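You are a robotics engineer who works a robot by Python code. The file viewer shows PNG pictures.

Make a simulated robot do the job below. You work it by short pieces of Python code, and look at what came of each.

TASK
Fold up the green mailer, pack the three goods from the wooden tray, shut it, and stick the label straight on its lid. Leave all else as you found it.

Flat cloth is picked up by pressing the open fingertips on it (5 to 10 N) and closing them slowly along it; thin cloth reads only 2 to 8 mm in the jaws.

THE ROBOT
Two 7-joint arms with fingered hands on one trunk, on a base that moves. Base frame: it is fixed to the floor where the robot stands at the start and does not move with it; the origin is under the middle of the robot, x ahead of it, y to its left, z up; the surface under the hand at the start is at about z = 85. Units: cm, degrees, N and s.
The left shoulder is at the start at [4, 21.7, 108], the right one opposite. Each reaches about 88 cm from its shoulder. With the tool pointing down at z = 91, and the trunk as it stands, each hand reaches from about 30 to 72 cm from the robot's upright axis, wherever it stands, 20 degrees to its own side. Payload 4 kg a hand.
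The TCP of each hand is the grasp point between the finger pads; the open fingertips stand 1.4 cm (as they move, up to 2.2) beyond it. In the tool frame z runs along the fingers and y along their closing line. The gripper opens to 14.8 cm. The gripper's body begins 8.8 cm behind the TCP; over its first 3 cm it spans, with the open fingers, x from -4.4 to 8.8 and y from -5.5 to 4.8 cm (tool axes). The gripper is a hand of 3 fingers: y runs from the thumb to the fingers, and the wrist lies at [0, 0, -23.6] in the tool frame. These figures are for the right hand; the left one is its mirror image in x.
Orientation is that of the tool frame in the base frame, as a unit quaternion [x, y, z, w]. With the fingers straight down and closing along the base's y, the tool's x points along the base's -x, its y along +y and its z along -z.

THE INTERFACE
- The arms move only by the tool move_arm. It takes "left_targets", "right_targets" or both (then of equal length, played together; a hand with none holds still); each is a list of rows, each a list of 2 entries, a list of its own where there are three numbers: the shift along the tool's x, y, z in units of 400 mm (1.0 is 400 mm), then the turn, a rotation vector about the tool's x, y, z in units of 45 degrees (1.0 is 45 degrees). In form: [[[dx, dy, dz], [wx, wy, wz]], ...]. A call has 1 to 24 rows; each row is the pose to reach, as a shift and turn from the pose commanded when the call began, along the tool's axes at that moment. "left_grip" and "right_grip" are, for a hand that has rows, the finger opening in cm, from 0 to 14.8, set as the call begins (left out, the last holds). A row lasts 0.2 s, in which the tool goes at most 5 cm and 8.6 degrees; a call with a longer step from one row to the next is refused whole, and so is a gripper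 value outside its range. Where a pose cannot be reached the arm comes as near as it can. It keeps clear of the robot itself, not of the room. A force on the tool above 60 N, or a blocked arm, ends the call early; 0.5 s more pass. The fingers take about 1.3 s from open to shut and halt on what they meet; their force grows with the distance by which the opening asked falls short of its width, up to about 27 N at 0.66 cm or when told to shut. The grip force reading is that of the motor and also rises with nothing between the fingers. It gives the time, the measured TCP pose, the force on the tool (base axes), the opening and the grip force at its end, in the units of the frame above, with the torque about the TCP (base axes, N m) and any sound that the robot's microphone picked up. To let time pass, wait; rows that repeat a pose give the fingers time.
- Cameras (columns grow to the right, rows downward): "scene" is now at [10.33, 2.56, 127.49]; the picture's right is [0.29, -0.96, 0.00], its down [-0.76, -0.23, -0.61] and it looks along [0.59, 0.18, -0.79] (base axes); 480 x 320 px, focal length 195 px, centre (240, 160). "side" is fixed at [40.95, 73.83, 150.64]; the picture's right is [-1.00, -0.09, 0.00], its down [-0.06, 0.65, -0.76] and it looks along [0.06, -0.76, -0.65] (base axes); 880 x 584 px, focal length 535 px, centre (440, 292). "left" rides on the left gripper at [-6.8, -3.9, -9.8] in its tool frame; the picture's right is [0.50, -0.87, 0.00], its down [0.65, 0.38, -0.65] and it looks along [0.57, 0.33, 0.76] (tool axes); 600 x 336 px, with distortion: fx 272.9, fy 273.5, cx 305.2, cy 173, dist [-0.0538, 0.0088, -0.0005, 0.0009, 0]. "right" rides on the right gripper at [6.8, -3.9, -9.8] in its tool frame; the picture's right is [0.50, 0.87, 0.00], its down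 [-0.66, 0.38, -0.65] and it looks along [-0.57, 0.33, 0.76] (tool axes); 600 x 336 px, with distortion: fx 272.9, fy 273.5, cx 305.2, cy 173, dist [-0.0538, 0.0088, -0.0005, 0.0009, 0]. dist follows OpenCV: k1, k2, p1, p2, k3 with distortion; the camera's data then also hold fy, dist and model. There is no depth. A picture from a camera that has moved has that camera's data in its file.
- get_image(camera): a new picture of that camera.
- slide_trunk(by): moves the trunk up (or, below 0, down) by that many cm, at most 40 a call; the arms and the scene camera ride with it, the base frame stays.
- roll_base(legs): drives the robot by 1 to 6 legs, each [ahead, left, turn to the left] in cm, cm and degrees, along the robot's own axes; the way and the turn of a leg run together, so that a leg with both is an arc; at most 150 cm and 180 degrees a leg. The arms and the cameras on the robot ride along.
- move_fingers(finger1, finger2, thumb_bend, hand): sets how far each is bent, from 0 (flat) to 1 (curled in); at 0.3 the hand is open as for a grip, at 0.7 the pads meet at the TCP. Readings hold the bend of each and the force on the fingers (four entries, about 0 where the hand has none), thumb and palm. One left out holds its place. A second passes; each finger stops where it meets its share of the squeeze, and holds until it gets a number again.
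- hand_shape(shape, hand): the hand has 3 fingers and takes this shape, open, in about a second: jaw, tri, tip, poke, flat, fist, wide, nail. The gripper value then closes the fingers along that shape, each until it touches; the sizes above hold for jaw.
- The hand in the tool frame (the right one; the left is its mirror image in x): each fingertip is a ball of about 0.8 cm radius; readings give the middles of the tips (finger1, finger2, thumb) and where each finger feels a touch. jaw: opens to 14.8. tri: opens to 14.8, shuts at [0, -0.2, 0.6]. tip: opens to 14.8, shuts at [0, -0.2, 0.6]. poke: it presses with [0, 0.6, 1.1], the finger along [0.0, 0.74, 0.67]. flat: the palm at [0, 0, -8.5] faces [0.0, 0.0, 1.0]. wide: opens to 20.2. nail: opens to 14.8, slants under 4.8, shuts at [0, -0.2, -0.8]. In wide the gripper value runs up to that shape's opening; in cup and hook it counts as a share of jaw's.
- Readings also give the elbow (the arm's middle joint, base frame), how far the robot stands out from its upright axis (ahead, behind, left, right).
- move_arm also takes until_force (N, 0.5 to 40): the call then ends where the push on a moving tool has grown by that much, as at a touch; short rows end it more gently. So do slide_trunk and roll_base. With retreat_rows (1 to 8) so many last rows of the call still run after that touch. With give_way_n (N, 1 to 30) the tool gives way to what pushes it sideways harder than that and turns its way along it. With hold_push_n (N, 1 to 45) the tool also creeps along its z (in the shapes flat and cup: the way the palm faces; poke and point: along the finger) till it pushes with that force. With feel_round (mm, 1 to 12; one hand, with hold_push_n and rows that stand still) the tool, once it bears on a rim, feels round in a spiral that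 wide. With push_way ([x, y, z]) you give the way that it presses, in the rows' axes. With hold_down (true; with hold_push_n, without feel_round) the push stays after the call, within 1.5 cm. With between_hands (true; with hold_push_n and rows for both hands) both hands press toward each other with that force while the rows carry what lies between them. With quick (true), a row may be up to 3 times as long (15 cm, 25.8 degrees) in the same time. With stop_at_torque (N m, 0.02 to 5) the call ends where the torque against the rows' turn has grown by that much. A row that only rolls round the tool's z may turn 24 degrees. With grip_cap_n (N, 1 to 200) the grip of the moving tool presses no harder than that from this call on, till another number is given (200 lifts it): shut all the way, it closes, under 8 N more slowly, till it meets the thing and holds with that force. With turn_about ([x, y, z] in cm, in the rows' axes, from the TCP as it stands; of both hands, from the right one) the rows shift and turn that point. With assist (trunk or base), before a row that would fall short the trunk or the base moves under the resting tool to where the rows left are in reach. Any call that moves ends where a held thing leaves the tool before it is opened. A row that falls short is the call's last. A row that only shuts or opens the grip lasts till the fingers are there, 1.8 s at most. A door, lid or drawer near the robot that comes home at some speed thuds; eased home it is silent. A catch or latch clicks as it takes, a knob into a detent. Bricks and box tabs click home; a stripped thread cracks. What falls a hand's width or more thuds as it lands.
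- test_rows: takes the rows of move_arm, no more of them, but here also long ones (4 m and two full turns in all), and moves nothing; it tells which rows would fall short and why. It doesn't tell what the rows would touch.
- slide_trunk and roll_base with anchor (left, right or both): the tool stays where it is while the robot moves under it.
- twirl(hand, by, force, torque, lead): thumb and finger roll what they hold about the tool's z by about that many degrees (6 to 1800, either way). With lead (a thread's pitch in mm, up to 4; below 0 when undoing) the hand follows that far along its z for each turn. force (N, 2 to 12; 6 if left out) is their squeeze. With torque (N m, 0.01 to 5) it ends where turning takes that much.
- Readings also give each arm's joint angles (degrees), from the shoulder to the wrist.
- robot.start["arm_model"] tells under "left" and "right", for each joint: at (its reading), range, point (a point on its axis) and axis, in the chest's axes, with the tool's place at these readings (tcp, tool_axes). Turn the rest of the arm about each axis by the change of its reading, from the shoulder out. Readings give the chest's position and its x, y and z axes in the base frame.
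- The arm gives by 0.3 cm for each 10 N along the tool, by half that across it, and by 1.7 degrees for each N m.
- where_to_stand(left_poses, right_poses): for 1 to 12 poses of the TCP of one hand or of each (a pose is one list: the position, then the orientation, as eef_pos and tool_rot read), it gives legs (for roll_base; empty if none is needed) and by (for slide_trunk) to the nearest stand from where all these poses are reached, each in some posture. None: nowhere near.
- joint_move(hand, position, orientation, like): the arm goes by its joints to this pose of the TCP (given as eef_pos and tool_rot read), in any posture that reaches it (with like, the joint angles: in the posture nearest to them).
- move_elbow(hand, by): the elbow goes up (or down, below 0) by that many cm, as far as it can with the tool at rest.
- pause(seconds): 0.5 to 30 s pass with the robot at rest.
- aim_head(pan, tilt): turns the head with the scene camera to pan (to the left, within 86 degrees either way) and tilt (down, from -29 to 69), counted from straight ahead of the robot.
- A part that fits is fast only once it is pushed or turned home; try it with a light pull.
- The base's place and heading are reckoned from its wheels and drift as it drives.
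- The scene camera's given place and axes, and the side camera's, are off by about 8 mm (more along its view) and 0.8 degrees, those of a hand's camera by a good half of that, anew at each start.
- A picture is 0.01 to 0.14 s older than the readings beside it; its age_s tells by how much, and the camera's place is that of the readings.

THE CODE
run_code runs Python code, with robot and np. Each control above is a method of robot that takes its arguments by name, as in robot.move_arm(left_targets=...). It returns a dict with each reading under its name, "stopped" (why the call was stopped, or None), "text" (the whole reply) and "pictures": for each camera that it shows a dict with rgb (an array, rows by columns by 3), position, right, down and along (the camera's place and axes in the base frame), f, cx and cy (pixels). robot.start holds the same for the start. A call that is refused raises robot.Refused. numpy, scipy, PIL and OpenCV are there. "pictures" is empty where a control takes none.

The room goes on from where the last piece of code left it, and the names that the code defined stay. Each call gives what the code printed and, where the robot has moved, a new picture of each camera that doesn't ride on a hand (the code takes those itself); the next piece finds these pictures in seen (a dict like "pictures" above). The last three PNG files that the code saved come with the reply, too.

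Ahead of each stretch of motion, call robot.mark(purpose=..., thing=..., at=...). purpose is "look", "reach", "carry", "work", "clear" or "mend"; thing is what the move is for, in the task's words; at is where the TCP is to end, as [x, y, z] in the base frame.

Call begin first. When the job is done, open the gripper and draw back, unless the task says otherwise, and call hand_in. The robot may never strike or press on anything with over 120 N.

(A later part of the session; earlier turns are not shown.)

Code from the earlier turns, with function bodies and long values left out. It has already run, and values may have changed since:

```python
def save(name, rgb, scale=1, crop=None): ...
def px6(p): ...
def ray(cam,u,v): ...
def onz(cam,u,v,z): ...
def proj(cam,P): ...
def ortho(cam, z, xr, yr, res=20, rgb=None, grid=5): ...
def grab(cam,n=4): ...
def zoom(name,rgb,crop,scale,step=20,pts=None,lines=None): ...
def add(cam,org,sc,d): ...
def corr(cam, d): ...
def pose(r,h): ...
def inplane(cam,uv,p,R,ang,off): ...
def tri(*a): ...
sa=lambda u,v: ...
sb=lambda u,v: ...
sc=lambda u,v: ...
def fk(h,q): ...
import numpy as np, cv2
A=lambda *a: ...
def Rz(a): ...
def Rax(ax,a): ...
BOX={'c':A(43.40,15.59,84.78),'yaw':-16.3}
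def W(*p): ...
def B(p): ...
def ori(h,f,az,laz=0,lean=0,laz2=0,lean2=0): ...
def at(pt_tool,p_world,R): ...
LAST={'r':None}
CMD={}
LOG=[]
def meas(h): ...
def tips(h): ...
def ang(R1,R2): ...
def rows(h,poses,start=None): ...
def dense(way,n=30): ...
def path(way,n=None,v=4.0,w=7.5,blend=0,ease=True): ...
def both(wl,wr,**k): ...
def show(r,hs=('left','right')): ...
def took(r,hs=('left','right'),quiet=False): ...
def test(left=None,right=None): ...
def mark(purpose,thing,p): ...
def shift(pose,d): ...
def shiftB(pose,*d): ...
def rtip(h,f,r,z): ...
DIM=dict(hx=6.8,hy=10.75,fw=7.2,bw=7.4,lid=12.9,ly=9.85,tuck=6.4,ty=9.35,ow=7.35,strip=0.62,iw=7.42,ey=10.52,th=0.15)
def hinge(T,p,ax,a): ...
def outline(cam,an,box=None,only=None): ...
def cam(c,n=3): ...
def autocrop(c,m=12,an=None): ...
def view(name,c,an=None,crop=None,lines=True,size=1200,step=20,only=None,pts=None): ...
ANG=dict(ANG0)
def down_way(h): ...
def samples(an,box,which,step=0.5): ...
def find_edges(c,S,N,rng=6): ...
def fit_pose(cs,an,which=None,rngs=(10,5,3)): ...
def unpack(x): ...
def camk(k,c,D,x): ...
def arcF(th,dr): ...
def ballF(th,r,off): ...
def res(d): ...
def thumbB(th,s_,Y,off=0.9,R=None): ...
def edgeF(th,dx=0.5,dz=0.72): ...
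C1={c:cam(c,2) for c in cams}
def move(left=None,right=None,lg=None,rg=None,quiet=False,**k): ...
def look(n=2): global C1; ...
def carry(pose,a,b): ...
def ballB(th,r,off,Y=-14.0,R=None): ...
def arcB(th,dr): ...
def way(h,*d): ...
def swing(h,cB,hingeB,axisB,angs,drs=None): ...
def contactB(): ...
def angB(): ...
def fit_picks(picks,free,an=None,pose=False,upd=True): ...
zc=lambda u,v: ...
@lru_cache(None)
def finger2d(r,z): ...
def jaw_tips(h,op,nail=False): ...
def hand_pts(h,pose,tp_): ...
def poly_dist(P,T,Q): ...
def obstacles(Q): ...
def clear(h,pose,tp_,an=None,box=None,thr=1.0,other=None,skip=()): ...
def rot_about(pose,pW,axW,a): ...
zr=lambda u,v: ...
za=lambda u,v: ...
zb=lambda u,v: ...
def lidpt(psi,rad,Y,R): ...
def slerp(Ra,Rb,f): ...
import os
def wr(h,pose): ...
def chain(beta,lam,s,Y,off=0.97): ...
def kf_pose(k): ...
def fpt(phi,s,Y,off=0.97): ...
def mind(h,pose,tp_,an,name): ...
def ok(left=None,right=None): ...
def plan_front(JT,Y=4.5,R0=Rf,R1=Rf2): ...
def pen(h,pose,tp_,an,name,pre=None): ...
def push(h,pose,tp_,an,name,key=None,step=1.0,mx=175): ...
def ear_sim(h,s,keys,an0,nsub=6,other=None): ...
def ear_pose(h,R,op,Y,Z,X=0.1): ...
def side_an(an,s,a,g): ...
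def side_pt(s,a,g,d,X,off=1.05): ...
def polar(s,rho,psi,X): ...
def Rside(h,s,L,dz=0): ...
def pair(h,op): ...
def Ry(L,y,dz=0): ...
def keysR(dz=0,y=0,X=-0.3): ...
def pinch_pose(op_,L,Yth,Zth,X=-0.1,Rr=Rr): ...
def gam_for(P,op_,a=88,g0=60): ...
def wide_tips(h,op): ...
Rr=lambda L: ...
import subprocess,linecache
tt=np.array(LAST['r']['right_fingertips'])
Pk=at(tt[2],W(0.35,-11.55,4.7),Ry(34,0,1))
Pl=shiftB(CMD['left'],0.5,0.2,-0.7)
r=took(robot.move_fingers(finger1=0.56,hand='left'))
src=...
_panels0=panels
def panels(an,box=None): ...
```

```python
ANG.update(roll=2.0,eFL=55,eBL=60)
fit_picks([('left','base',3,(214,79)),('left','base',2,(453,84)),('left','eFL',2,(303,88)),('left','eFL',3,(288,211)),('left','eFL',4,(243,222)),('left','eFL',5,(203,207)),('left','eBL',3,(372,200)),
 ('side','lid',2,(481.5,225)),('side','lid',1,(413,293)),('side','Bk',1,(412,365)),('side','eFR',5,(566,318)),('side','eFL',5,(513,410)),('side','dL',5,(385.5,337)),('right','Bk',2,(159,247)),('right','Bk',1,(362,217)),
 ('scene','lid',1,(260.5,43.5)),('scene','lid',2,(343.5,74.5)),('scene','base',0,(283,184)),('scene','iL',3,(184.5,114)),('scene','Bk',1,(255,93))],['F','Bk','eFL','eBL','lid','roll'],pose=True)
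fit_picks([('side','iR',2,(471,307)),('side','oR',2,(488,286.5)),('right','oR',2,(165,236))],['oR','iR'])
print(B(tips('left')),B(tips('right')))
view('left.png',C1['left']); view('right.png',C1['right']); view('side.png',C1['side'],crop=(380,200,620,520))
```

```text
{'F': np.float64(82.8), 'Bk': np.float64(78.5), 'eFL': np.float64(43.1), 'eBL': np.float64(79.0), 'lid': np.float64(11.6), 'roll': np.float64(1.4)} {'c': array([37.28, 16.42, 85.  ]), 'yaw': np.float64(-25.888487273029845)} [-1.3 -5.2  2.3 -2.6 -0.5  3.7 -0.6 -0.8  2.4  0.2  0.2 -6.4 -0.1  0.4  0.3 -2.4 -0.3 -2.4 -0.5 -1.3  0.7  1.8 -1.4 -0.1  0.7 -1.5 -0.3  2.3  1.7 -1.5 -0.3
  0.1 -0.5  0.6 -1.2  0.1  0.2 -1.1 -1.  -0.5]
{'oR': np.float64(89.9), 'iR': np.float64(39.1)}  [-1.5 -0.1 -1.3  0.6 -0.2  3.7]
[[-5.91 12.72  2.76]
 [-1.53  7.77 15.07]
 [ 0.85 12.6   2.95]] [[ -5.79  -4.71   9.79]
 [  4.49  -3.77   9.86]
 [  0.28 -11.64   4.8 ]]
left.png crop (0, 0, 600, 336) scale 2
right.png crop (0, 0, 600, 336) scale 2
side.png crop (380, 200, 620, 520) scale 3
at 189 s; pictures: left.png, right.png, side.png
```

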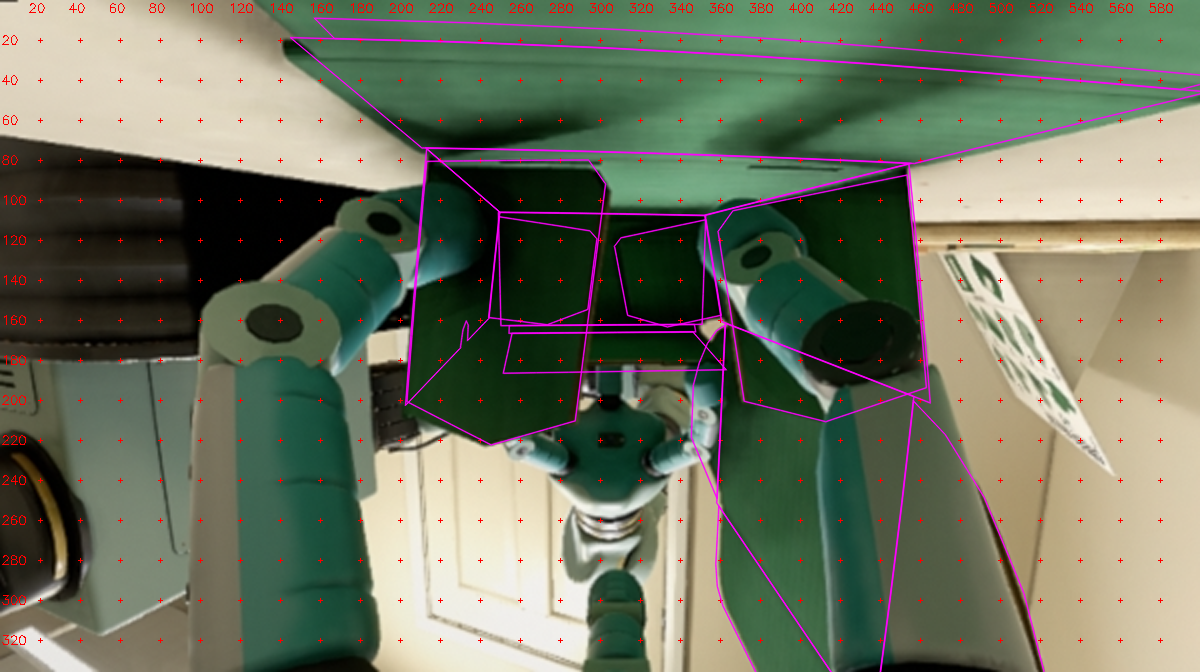

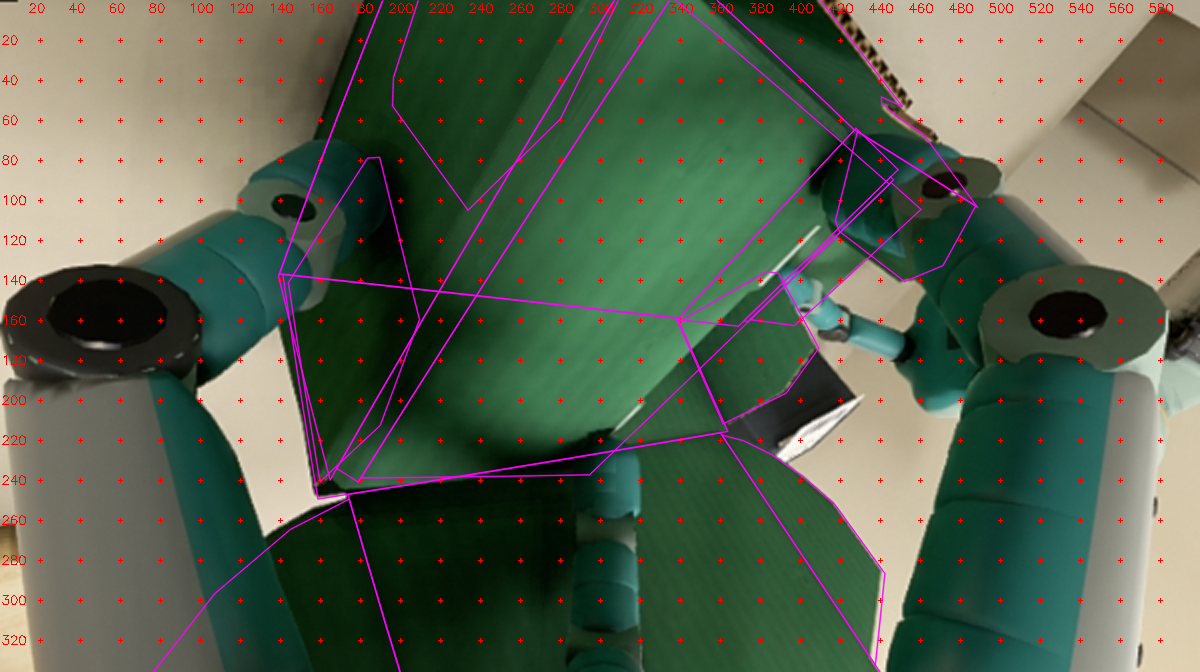

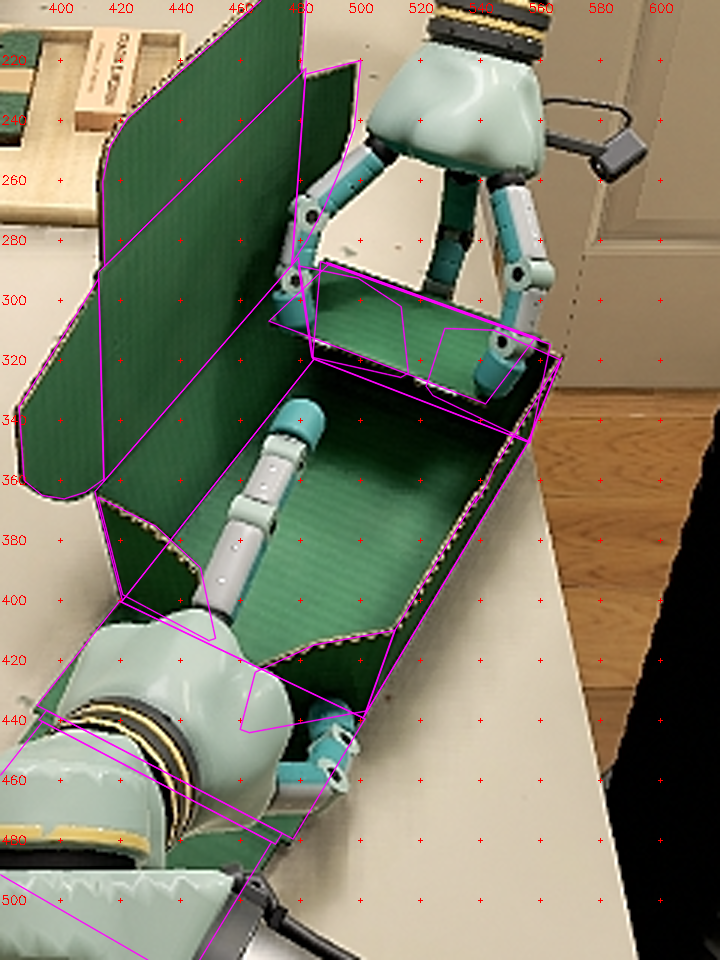

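```python
CMD['right']=meas('right'); p0=CMD['right']
Pk=shiftB(p0,0.2,-0.3,-3.2); mark('work','green mailer',Pk[0])
r=move(right=path([p0,Pk],n=8,ease=False),until_force=9); show(r,('left',))
look(2); view('left.png',C1['left'],lines=False); view('right.png',C1['right'],lines=False); view('side.png',C1['side'],crop=(440,240,620,400),lines=False)
```

```text
t 191.2 stopped: None
  right tcpB [-0.07 -7.27  5.43] F_B [-0.34 -2.28  3.  ] open 10.36 gf 0.4 ff [0.9, 0.2, 0.0, 0.0, 1.4, 0.0] q [75.3, 29.3, -62.9, 124.2, -132.6, 98.0, 170.0]
     tipsB [[-5.84, -4.71, 6.74], [4.45, -4.12, 6.53], [0.37, -11.74, 1.63]]
  + left_touch : [[-3.31, 1.92, 1.13], None, [0.29, -3.07, 2.13]]
  + right_touch : [[5.48, 2.62, 0.92], None, [-0.12, -5.27, 1.02]]
  + right joints allow a turn about the tool's z of : [30.0, -360.0]
   right err [-0.08  0.07 -0.01] 0.4 elbow [26.66, -28.1, 99.44]
t 191.2 stopped: None
  left tcpB [-2.05 12.55  5.14] F_B [-0.68  3.   -0.2 ] open 5.18 gf 0.8 ff [1.7, 0.1, 0.0, 0.0, 0.5, 0.0] q [71.1, 45.8, -60.3, 73.2, -87.6, 114.6, 3.0]
     tipsB [[-5.89, 12.71, 2.74], [-1.55, 7.75, 15.07], [0.83, 12.42, 2.9]]
  + left_touch : [[-3.31, 1.92, 1.13], None, [0.29, -3.07, 2.13]]
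  + right_touch : [[5.48, 2.62, 0.92], None, [-0.12, -5.27, 1.02]]
  + right joints allow a turn about the tool's z of : [30.0, -360.0]
left.png crop (0, 0, 600, 336) scale 2
right.png crop (0, 0, 600, 336) scale 2
side.png crop (440, 240, 620, 400) scale 6
at 191 s; pictures: scene, side, left.png, right.png, side.png
```

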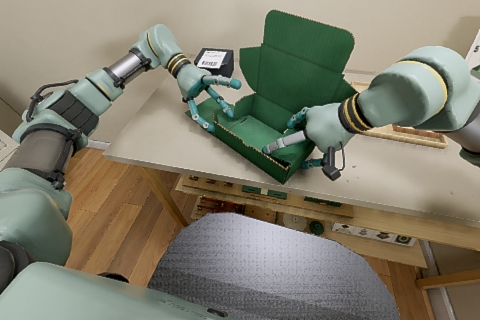

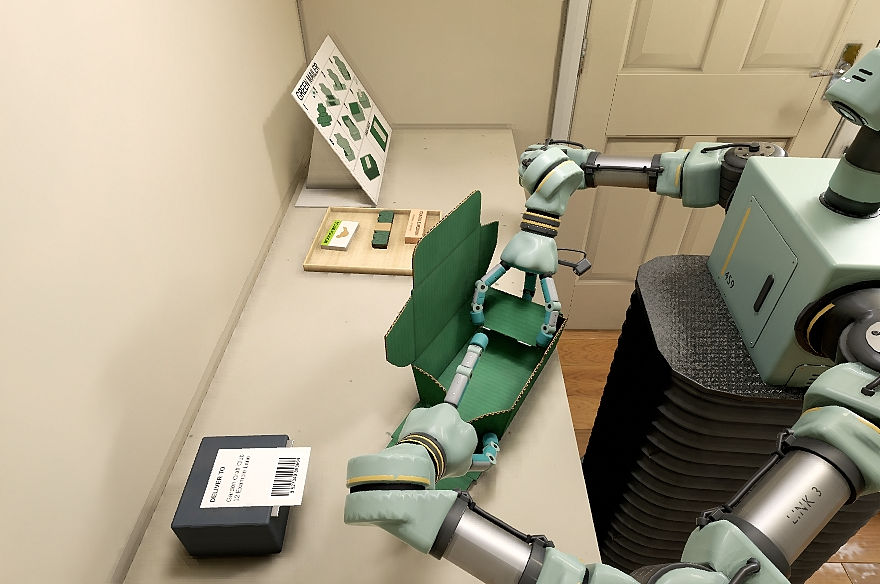

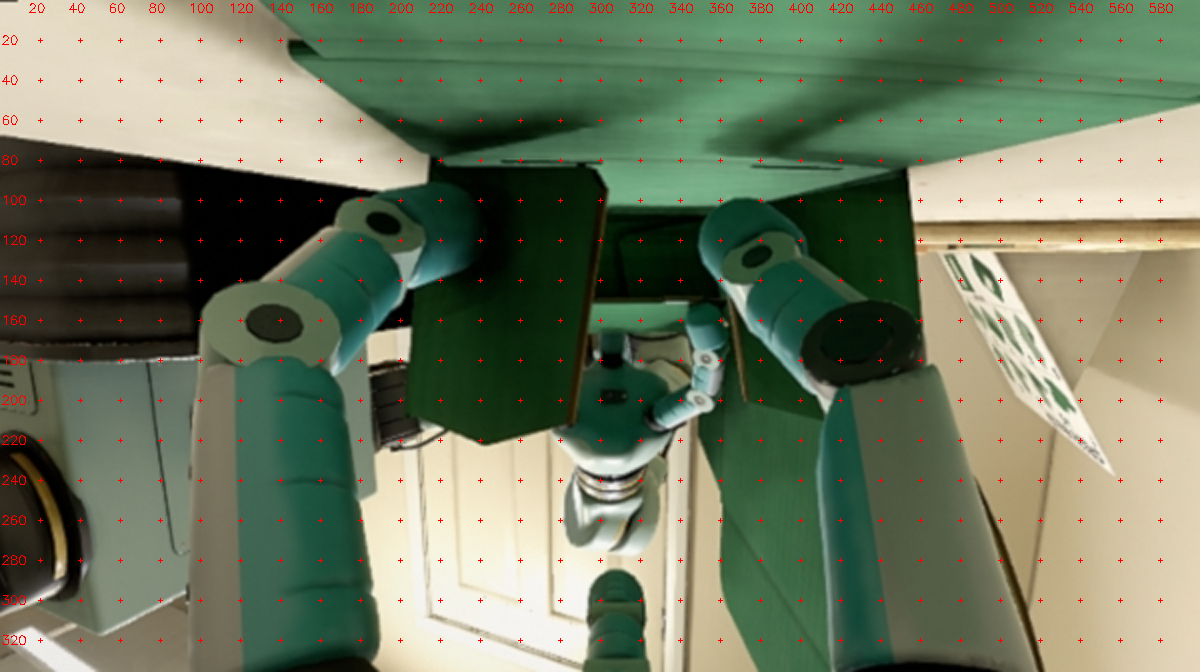

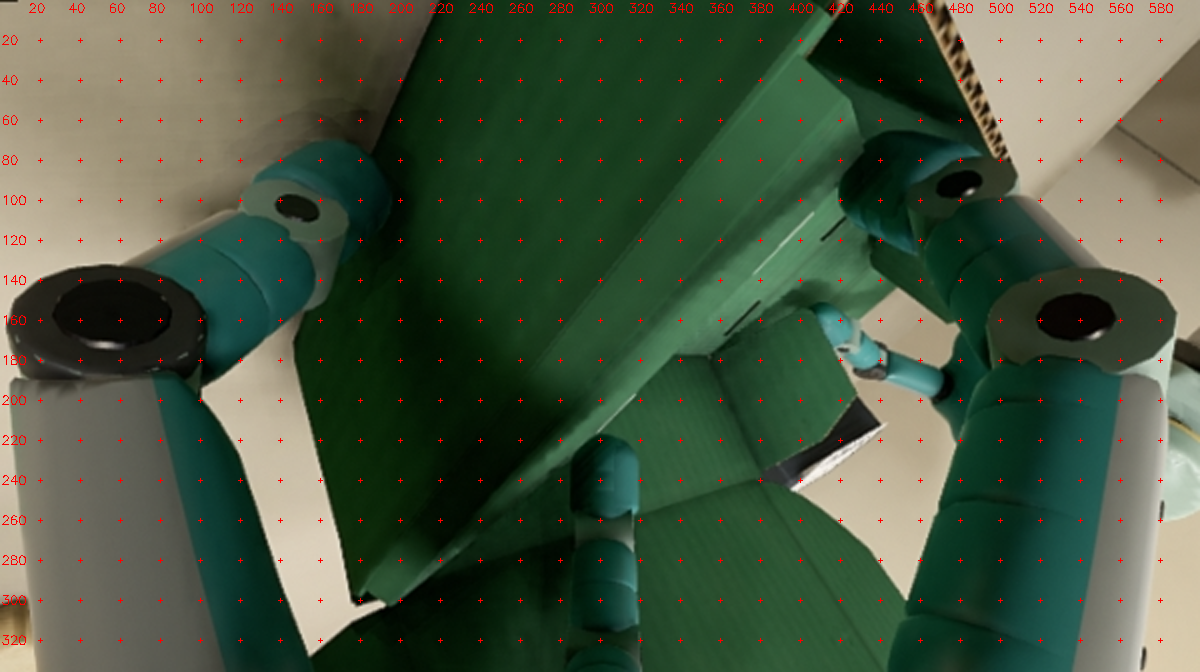

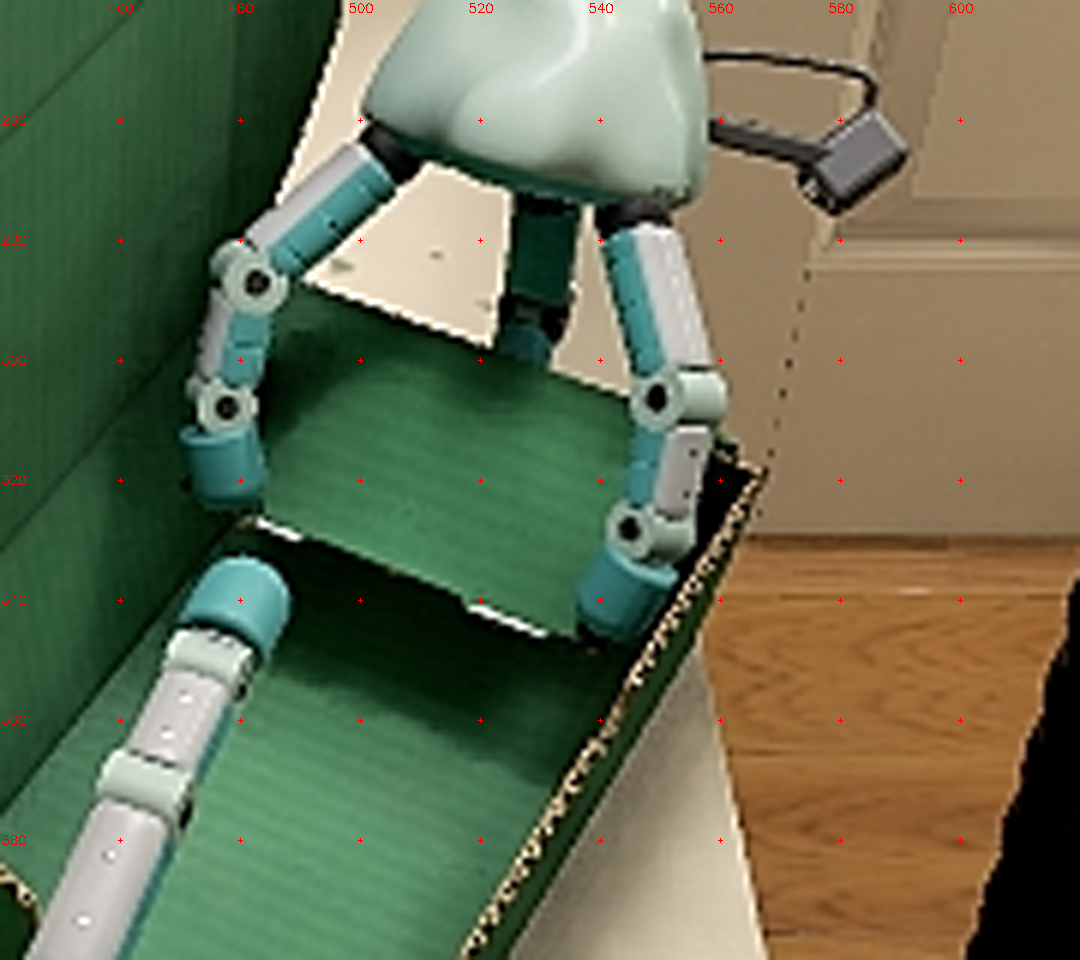

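```python
CMD['left']=meas('left'); tl=np.array(LAST['r']['left_fingertips']); mid=(tl[0]+tl[2])/2
p0=CMD['left']; c0=p0[0]+p0[1]@mid
R1=Rax(Rz(BOX['yaw'])@A(1,0,0),10)@p0[1]
P1=at(mid,c0+A(0,0,-1.3),R1); P2=shift(P1,A(0,0,-1.2))
print([B(P1[0]+R1@t).round(1) for t in tl],B(P1[0]+R1@A(-7.6,-4.4,-10.9)).round(1),B(P1[0]+R1@A(0,0,-23.6)).round(1))
OR=hand_pts('right',meas('right'),LAST['r']['right_fingertips'])
print(clear('left',shift(P1,A(0,0,-0.4)),tl,thr=1.2,other=OR),ok(left=[P1,P2]))
```

```text
[array([-5.9, 12.7,  1.5]), array([-1.6,  5.7, 12.8]), array([ 0.8, 12.4,  1.6])] [-3.6 26.   4.6] [-4.2 29.5 19.6]
f0_tip/oL -0.6 f2_tip/oL -0.6 f0_dist/oL -0.4 f2_dist/oL -0.3 f0_tip/eFL -0.1 f0_tip/table 0.3 f2_tip/table 0.3 f0_dist/eFL 0.3 f2_tip/eBL 0.4 f0_dist/table 0.5 f2_dist/eBL 0.6 f2_dist/table 0.6 f0_mid/oL 0.7 f2_tip/base 0.8 f2_mid/oL 0.9 cam/iL 0.9 f0_tip/base 1.0 f0_tip/F 1.2 OK
at 191 s; pictures: scene, side
```

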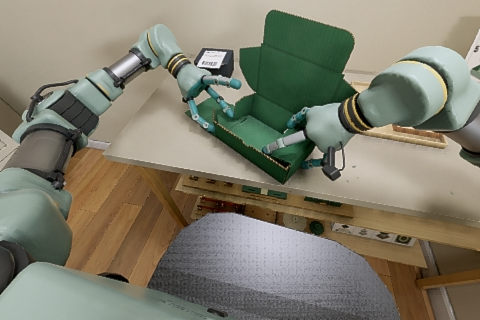

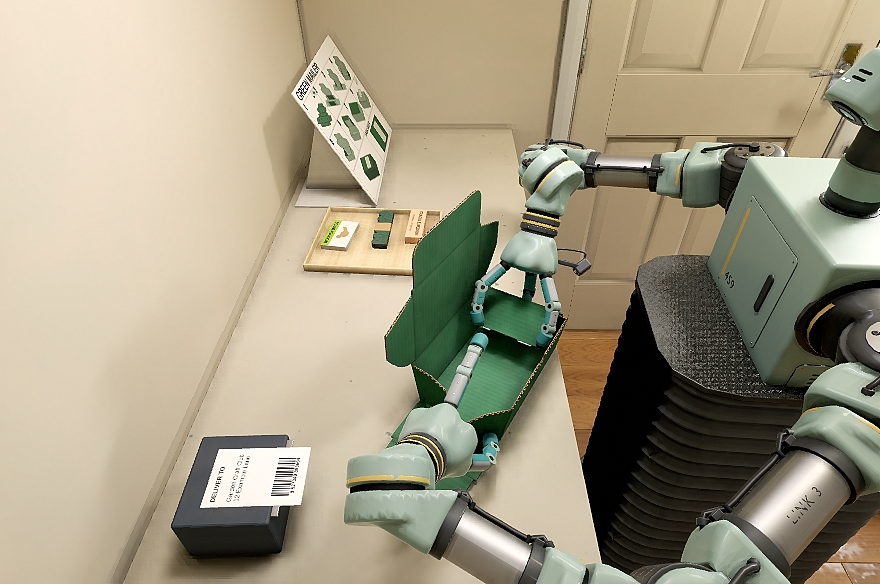

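```python
mark('work','green mailer',P2[0])
r=move(left=path([p0,P1],n=3)); 
r=move(left=[CMD['left']]*5,hold_push_n=12,hold_down=True,push_way=down_way('left')); show(r,('right',))
look(2); ANG['roll']=0; view('left.png',C1['left']); view('right.png',C1['right'],lines=False); view('side.png',C1['side'],crop=(380,200,620,520))
```

```text
t 192.3 stopped: None
  left tcpB [-2.09 12.19  4.12] F_B [-0.96  1.76  1.4 ] open 5.23 gf 1.5 ff [1.7, 0.0, 0.0, 0.1, 0.6, 0.0] q [73.0, 46.5, -62.0, 80.0, -93.4, 110.9, 8.6]
     tipsB [[-5.99, 12.66, 1.93], [-1.69, 5.8, 13.12], [0.79, 12.49, 1.98]]
  + left_touch : [[-3.25, 2.13, 1.14], None, [0.44, -2.91, 1.88]]
  + right_touch : [[5.53, 2.65, 1.03], None, [-0.09, -5.35, 0.99]]
  + left joints allow a turn about the tool's z of : [180.0, -160.0]
   left err [-0.04  0.04  0.32] 0.7 elbow [20.42, 55.58, 99.85]
t 193.7 stopped: None
  left tcpB [-1.88 12.26  3.38] F_B [ 1.73  2.62 10.4 ] open 5.19 gf 6.1 ff [4.5, 0.0, 0.0, 0.1, 7.8, 0.0] q [72.2, 46.6, -62.0, 80.0, -93.6, 109.8, 8.5]
     tipsB [[-5.86, 12.59, 1.27], [-1.5, 5.81, 12.33], [0.93, 12.6, 1.28]]
  + left_mean force : [0.91, 2.29, 5.78]
  + left_still pressing with : 12
  + left_touch : [[-3.61, 2.06, 1.34], None, [-0.4, -3.49, 2.2]]
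  + right_mean force : [-0.31, -1.79, 1.61]
  + right_touch : [[5.49, 2.76, 0.96], None, [-0.13, -5.38, 1.03]]
  + left joints allow a turn about the tool's z of : [180.0, -160.0]
   left err [ 0.17  0.12 -0.42] 0.8 elbow [20.73, 55.73, 99.04]
t 193.7 stopped: None
  right tcpB [-0.08 -7.3   5.43] F_B [ 0.57 -1.17  1.8 ] open 10.37 gf 0.1 ff [0.9, 0.1, 0.1, 0.1, 1.7, 0.0] q [75.3, 29.3, -63.0, 124.1, -132.7, 98.0, 170.0]
     tipsB [[-5.84, -4.74, 6.74], [4.44, -4.16, 6.53], [0.37, -11.77, 1.63]]
  + left_mean force : [0.91, 2.29, 5.78]
  + left_still pressing with : 12
  + left_touch : [[-3.61, 2.06, 1.34], None, [-0.4, -3.49, 2.2]]
  + right_mean force : [-0.31, -1.79, 1.61]
  + right_touch : [[5.49, 2.76, 0.96], None, [-0.13, -5.38, 1.03]]
  + left joints allow a turn about the tool's z of : [180.0, -160.0]
left.png crop (0, 0, 600, 336) scale 2
right.png crop (0, 0, 600, 336) scale 2
side.png crop (380, 200, 620, 520) scale 3
at 194 s; pictures: scene, side, left.png, right.png, side.png
```

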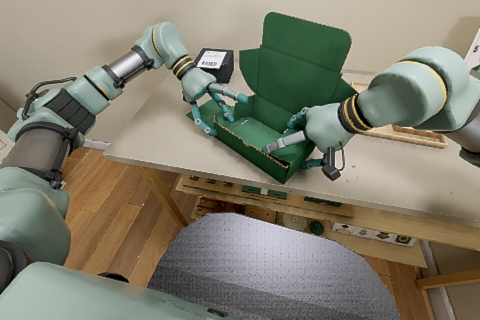

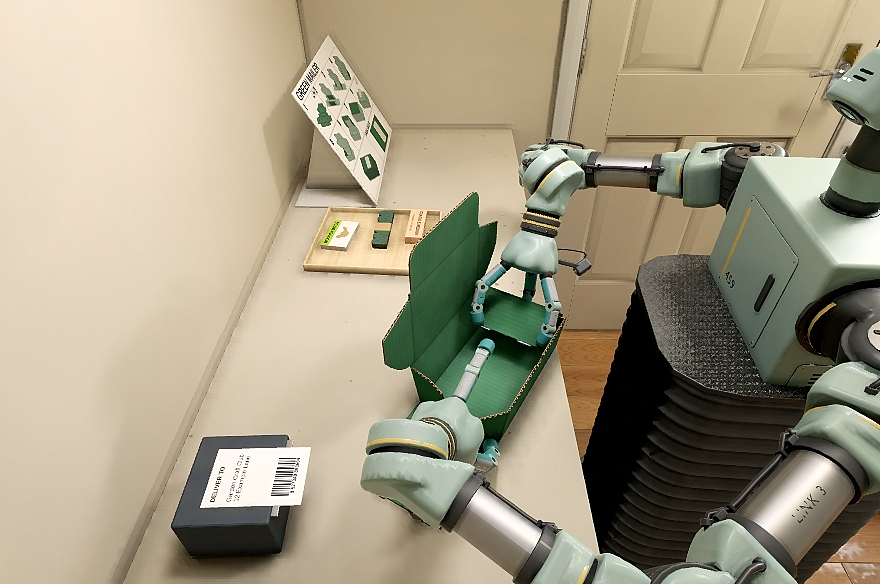

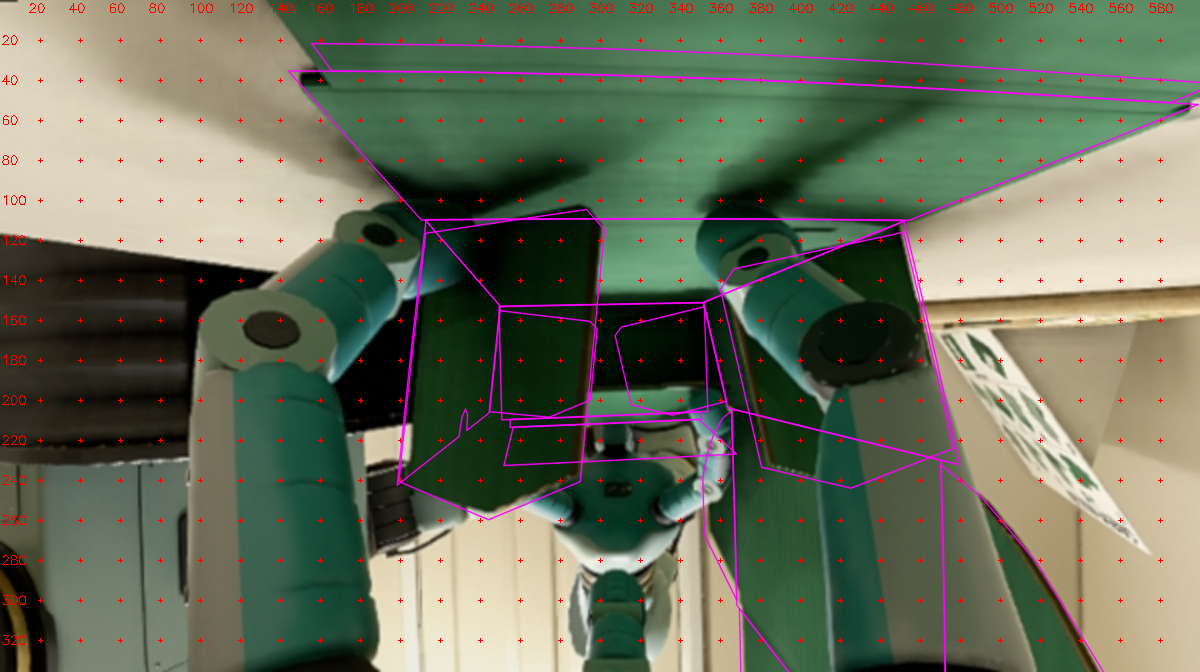

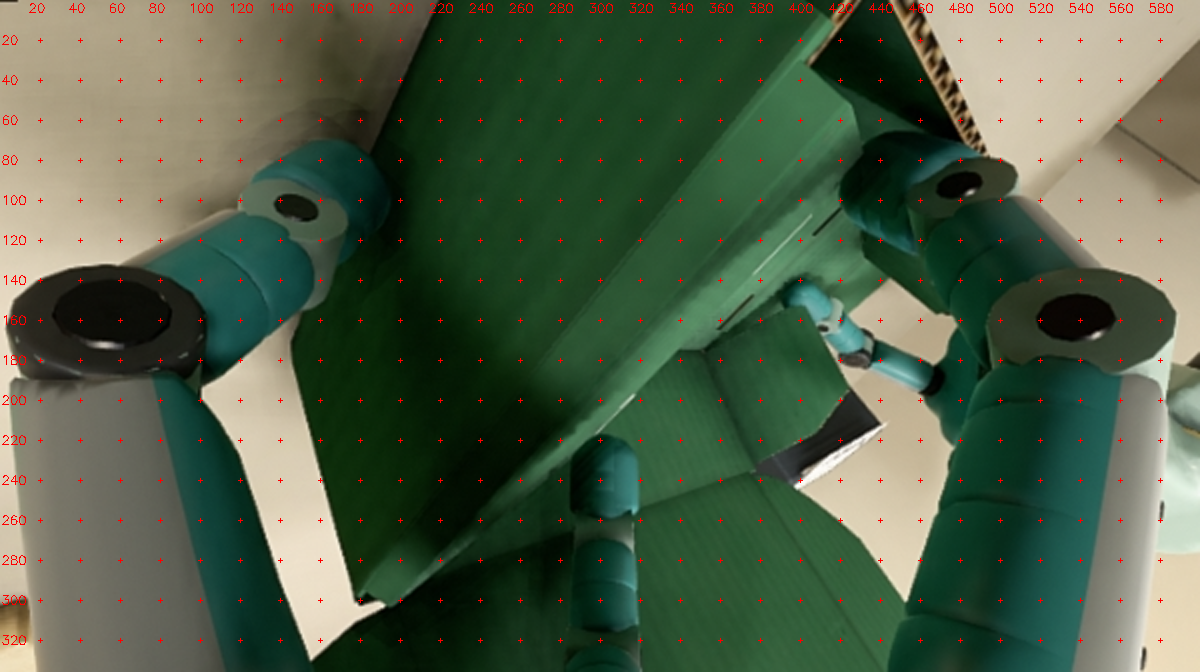

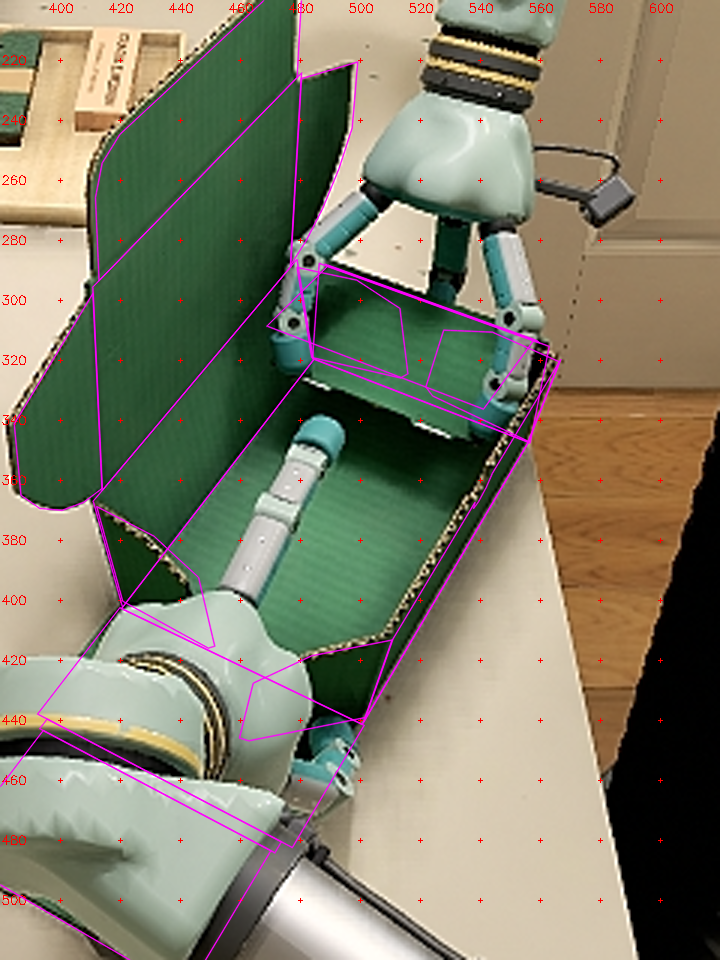

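```python
h='right'; s=-1; CMD['right']=meas('right'); p0=CMD['right']
Rr=lambda L: Ry(L,0,3)
Pk=pinch_pose(7.0,22,-11.95,3.1,X=-0.1,Rr=Rr); print([B(Pk[0]+Pk[1]@t).round(1) for t in wide_tips('right',7.0)],[B(Pk[0]+Pk[1]@t).round(1) for t in wide_tips('right',10.4)],ok(right=path([p0,Pk],n=6)))
r=move(right=path([p0,Pk],n=6),rg=7.0,until_force=10); print(r['right_fingertips'])
look(2); view('left.png',C1['left'],lines=False); view('right.png',C1['right'],lines=False); view('side.png',C1['side'],crop=(440,240,620,400),lines=False)
```

```text
[array([-3.8, -6.2,  5.4]), array([ 3.6, -5.8,  5.6]), array([  0.2, -11.9,   3.1])] [array([-5.3, -5.4,  5.7]), array([ 5. , -4.9,  5.9]), array([  0.3, -13.5,   2.5])] OK
t 195.6 stopped: None
  right tcpB [ 0.16 -8.13  5.19] F_B [0.85 0.3  2.5 ] open 6.55 gf 5.0 ff [3.0, 3.5, 0.0, 0.0, 5.6, 0.1] q [83.3, 25.1, -69.3, 120.1, -132.3, 108.2, 171.1]
     tipsB [[-3.52, -5.95, 5.54], [3.05, -6.08, 5.55], [0.38, -11.72, 3.13]]
  + left_still pressing with : 12
  + left_touch : [[-3.66, 2.27, 1.45], None, [-0.32, -3.53, 2.06]]
  + right_touch : [[3.73, 1.85, 1.46], [-3.13, 1.53, 1.38], [0.03, -3.56, 0.72]]
  + right joints allow a turn about the tool's z of : [30.0, -360.0]
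   right err [ 0.15  0.06 -0.07] 0.4 elbow [28.56, -25.72, 103.12]
[[3.57, 2.33, 0.48], [-2.98, 1.89, 0.46], [-0.02, -4.1, 0.55]]
left.png crop (0, 0, 600, 336) scale 2
right.png crop (0, 0, 600, 336) scale 2
side.png crop (440, 240, 620, 400) scale 6
at 196 s; pictures: scene, side, left.png, right.png, side.png
```

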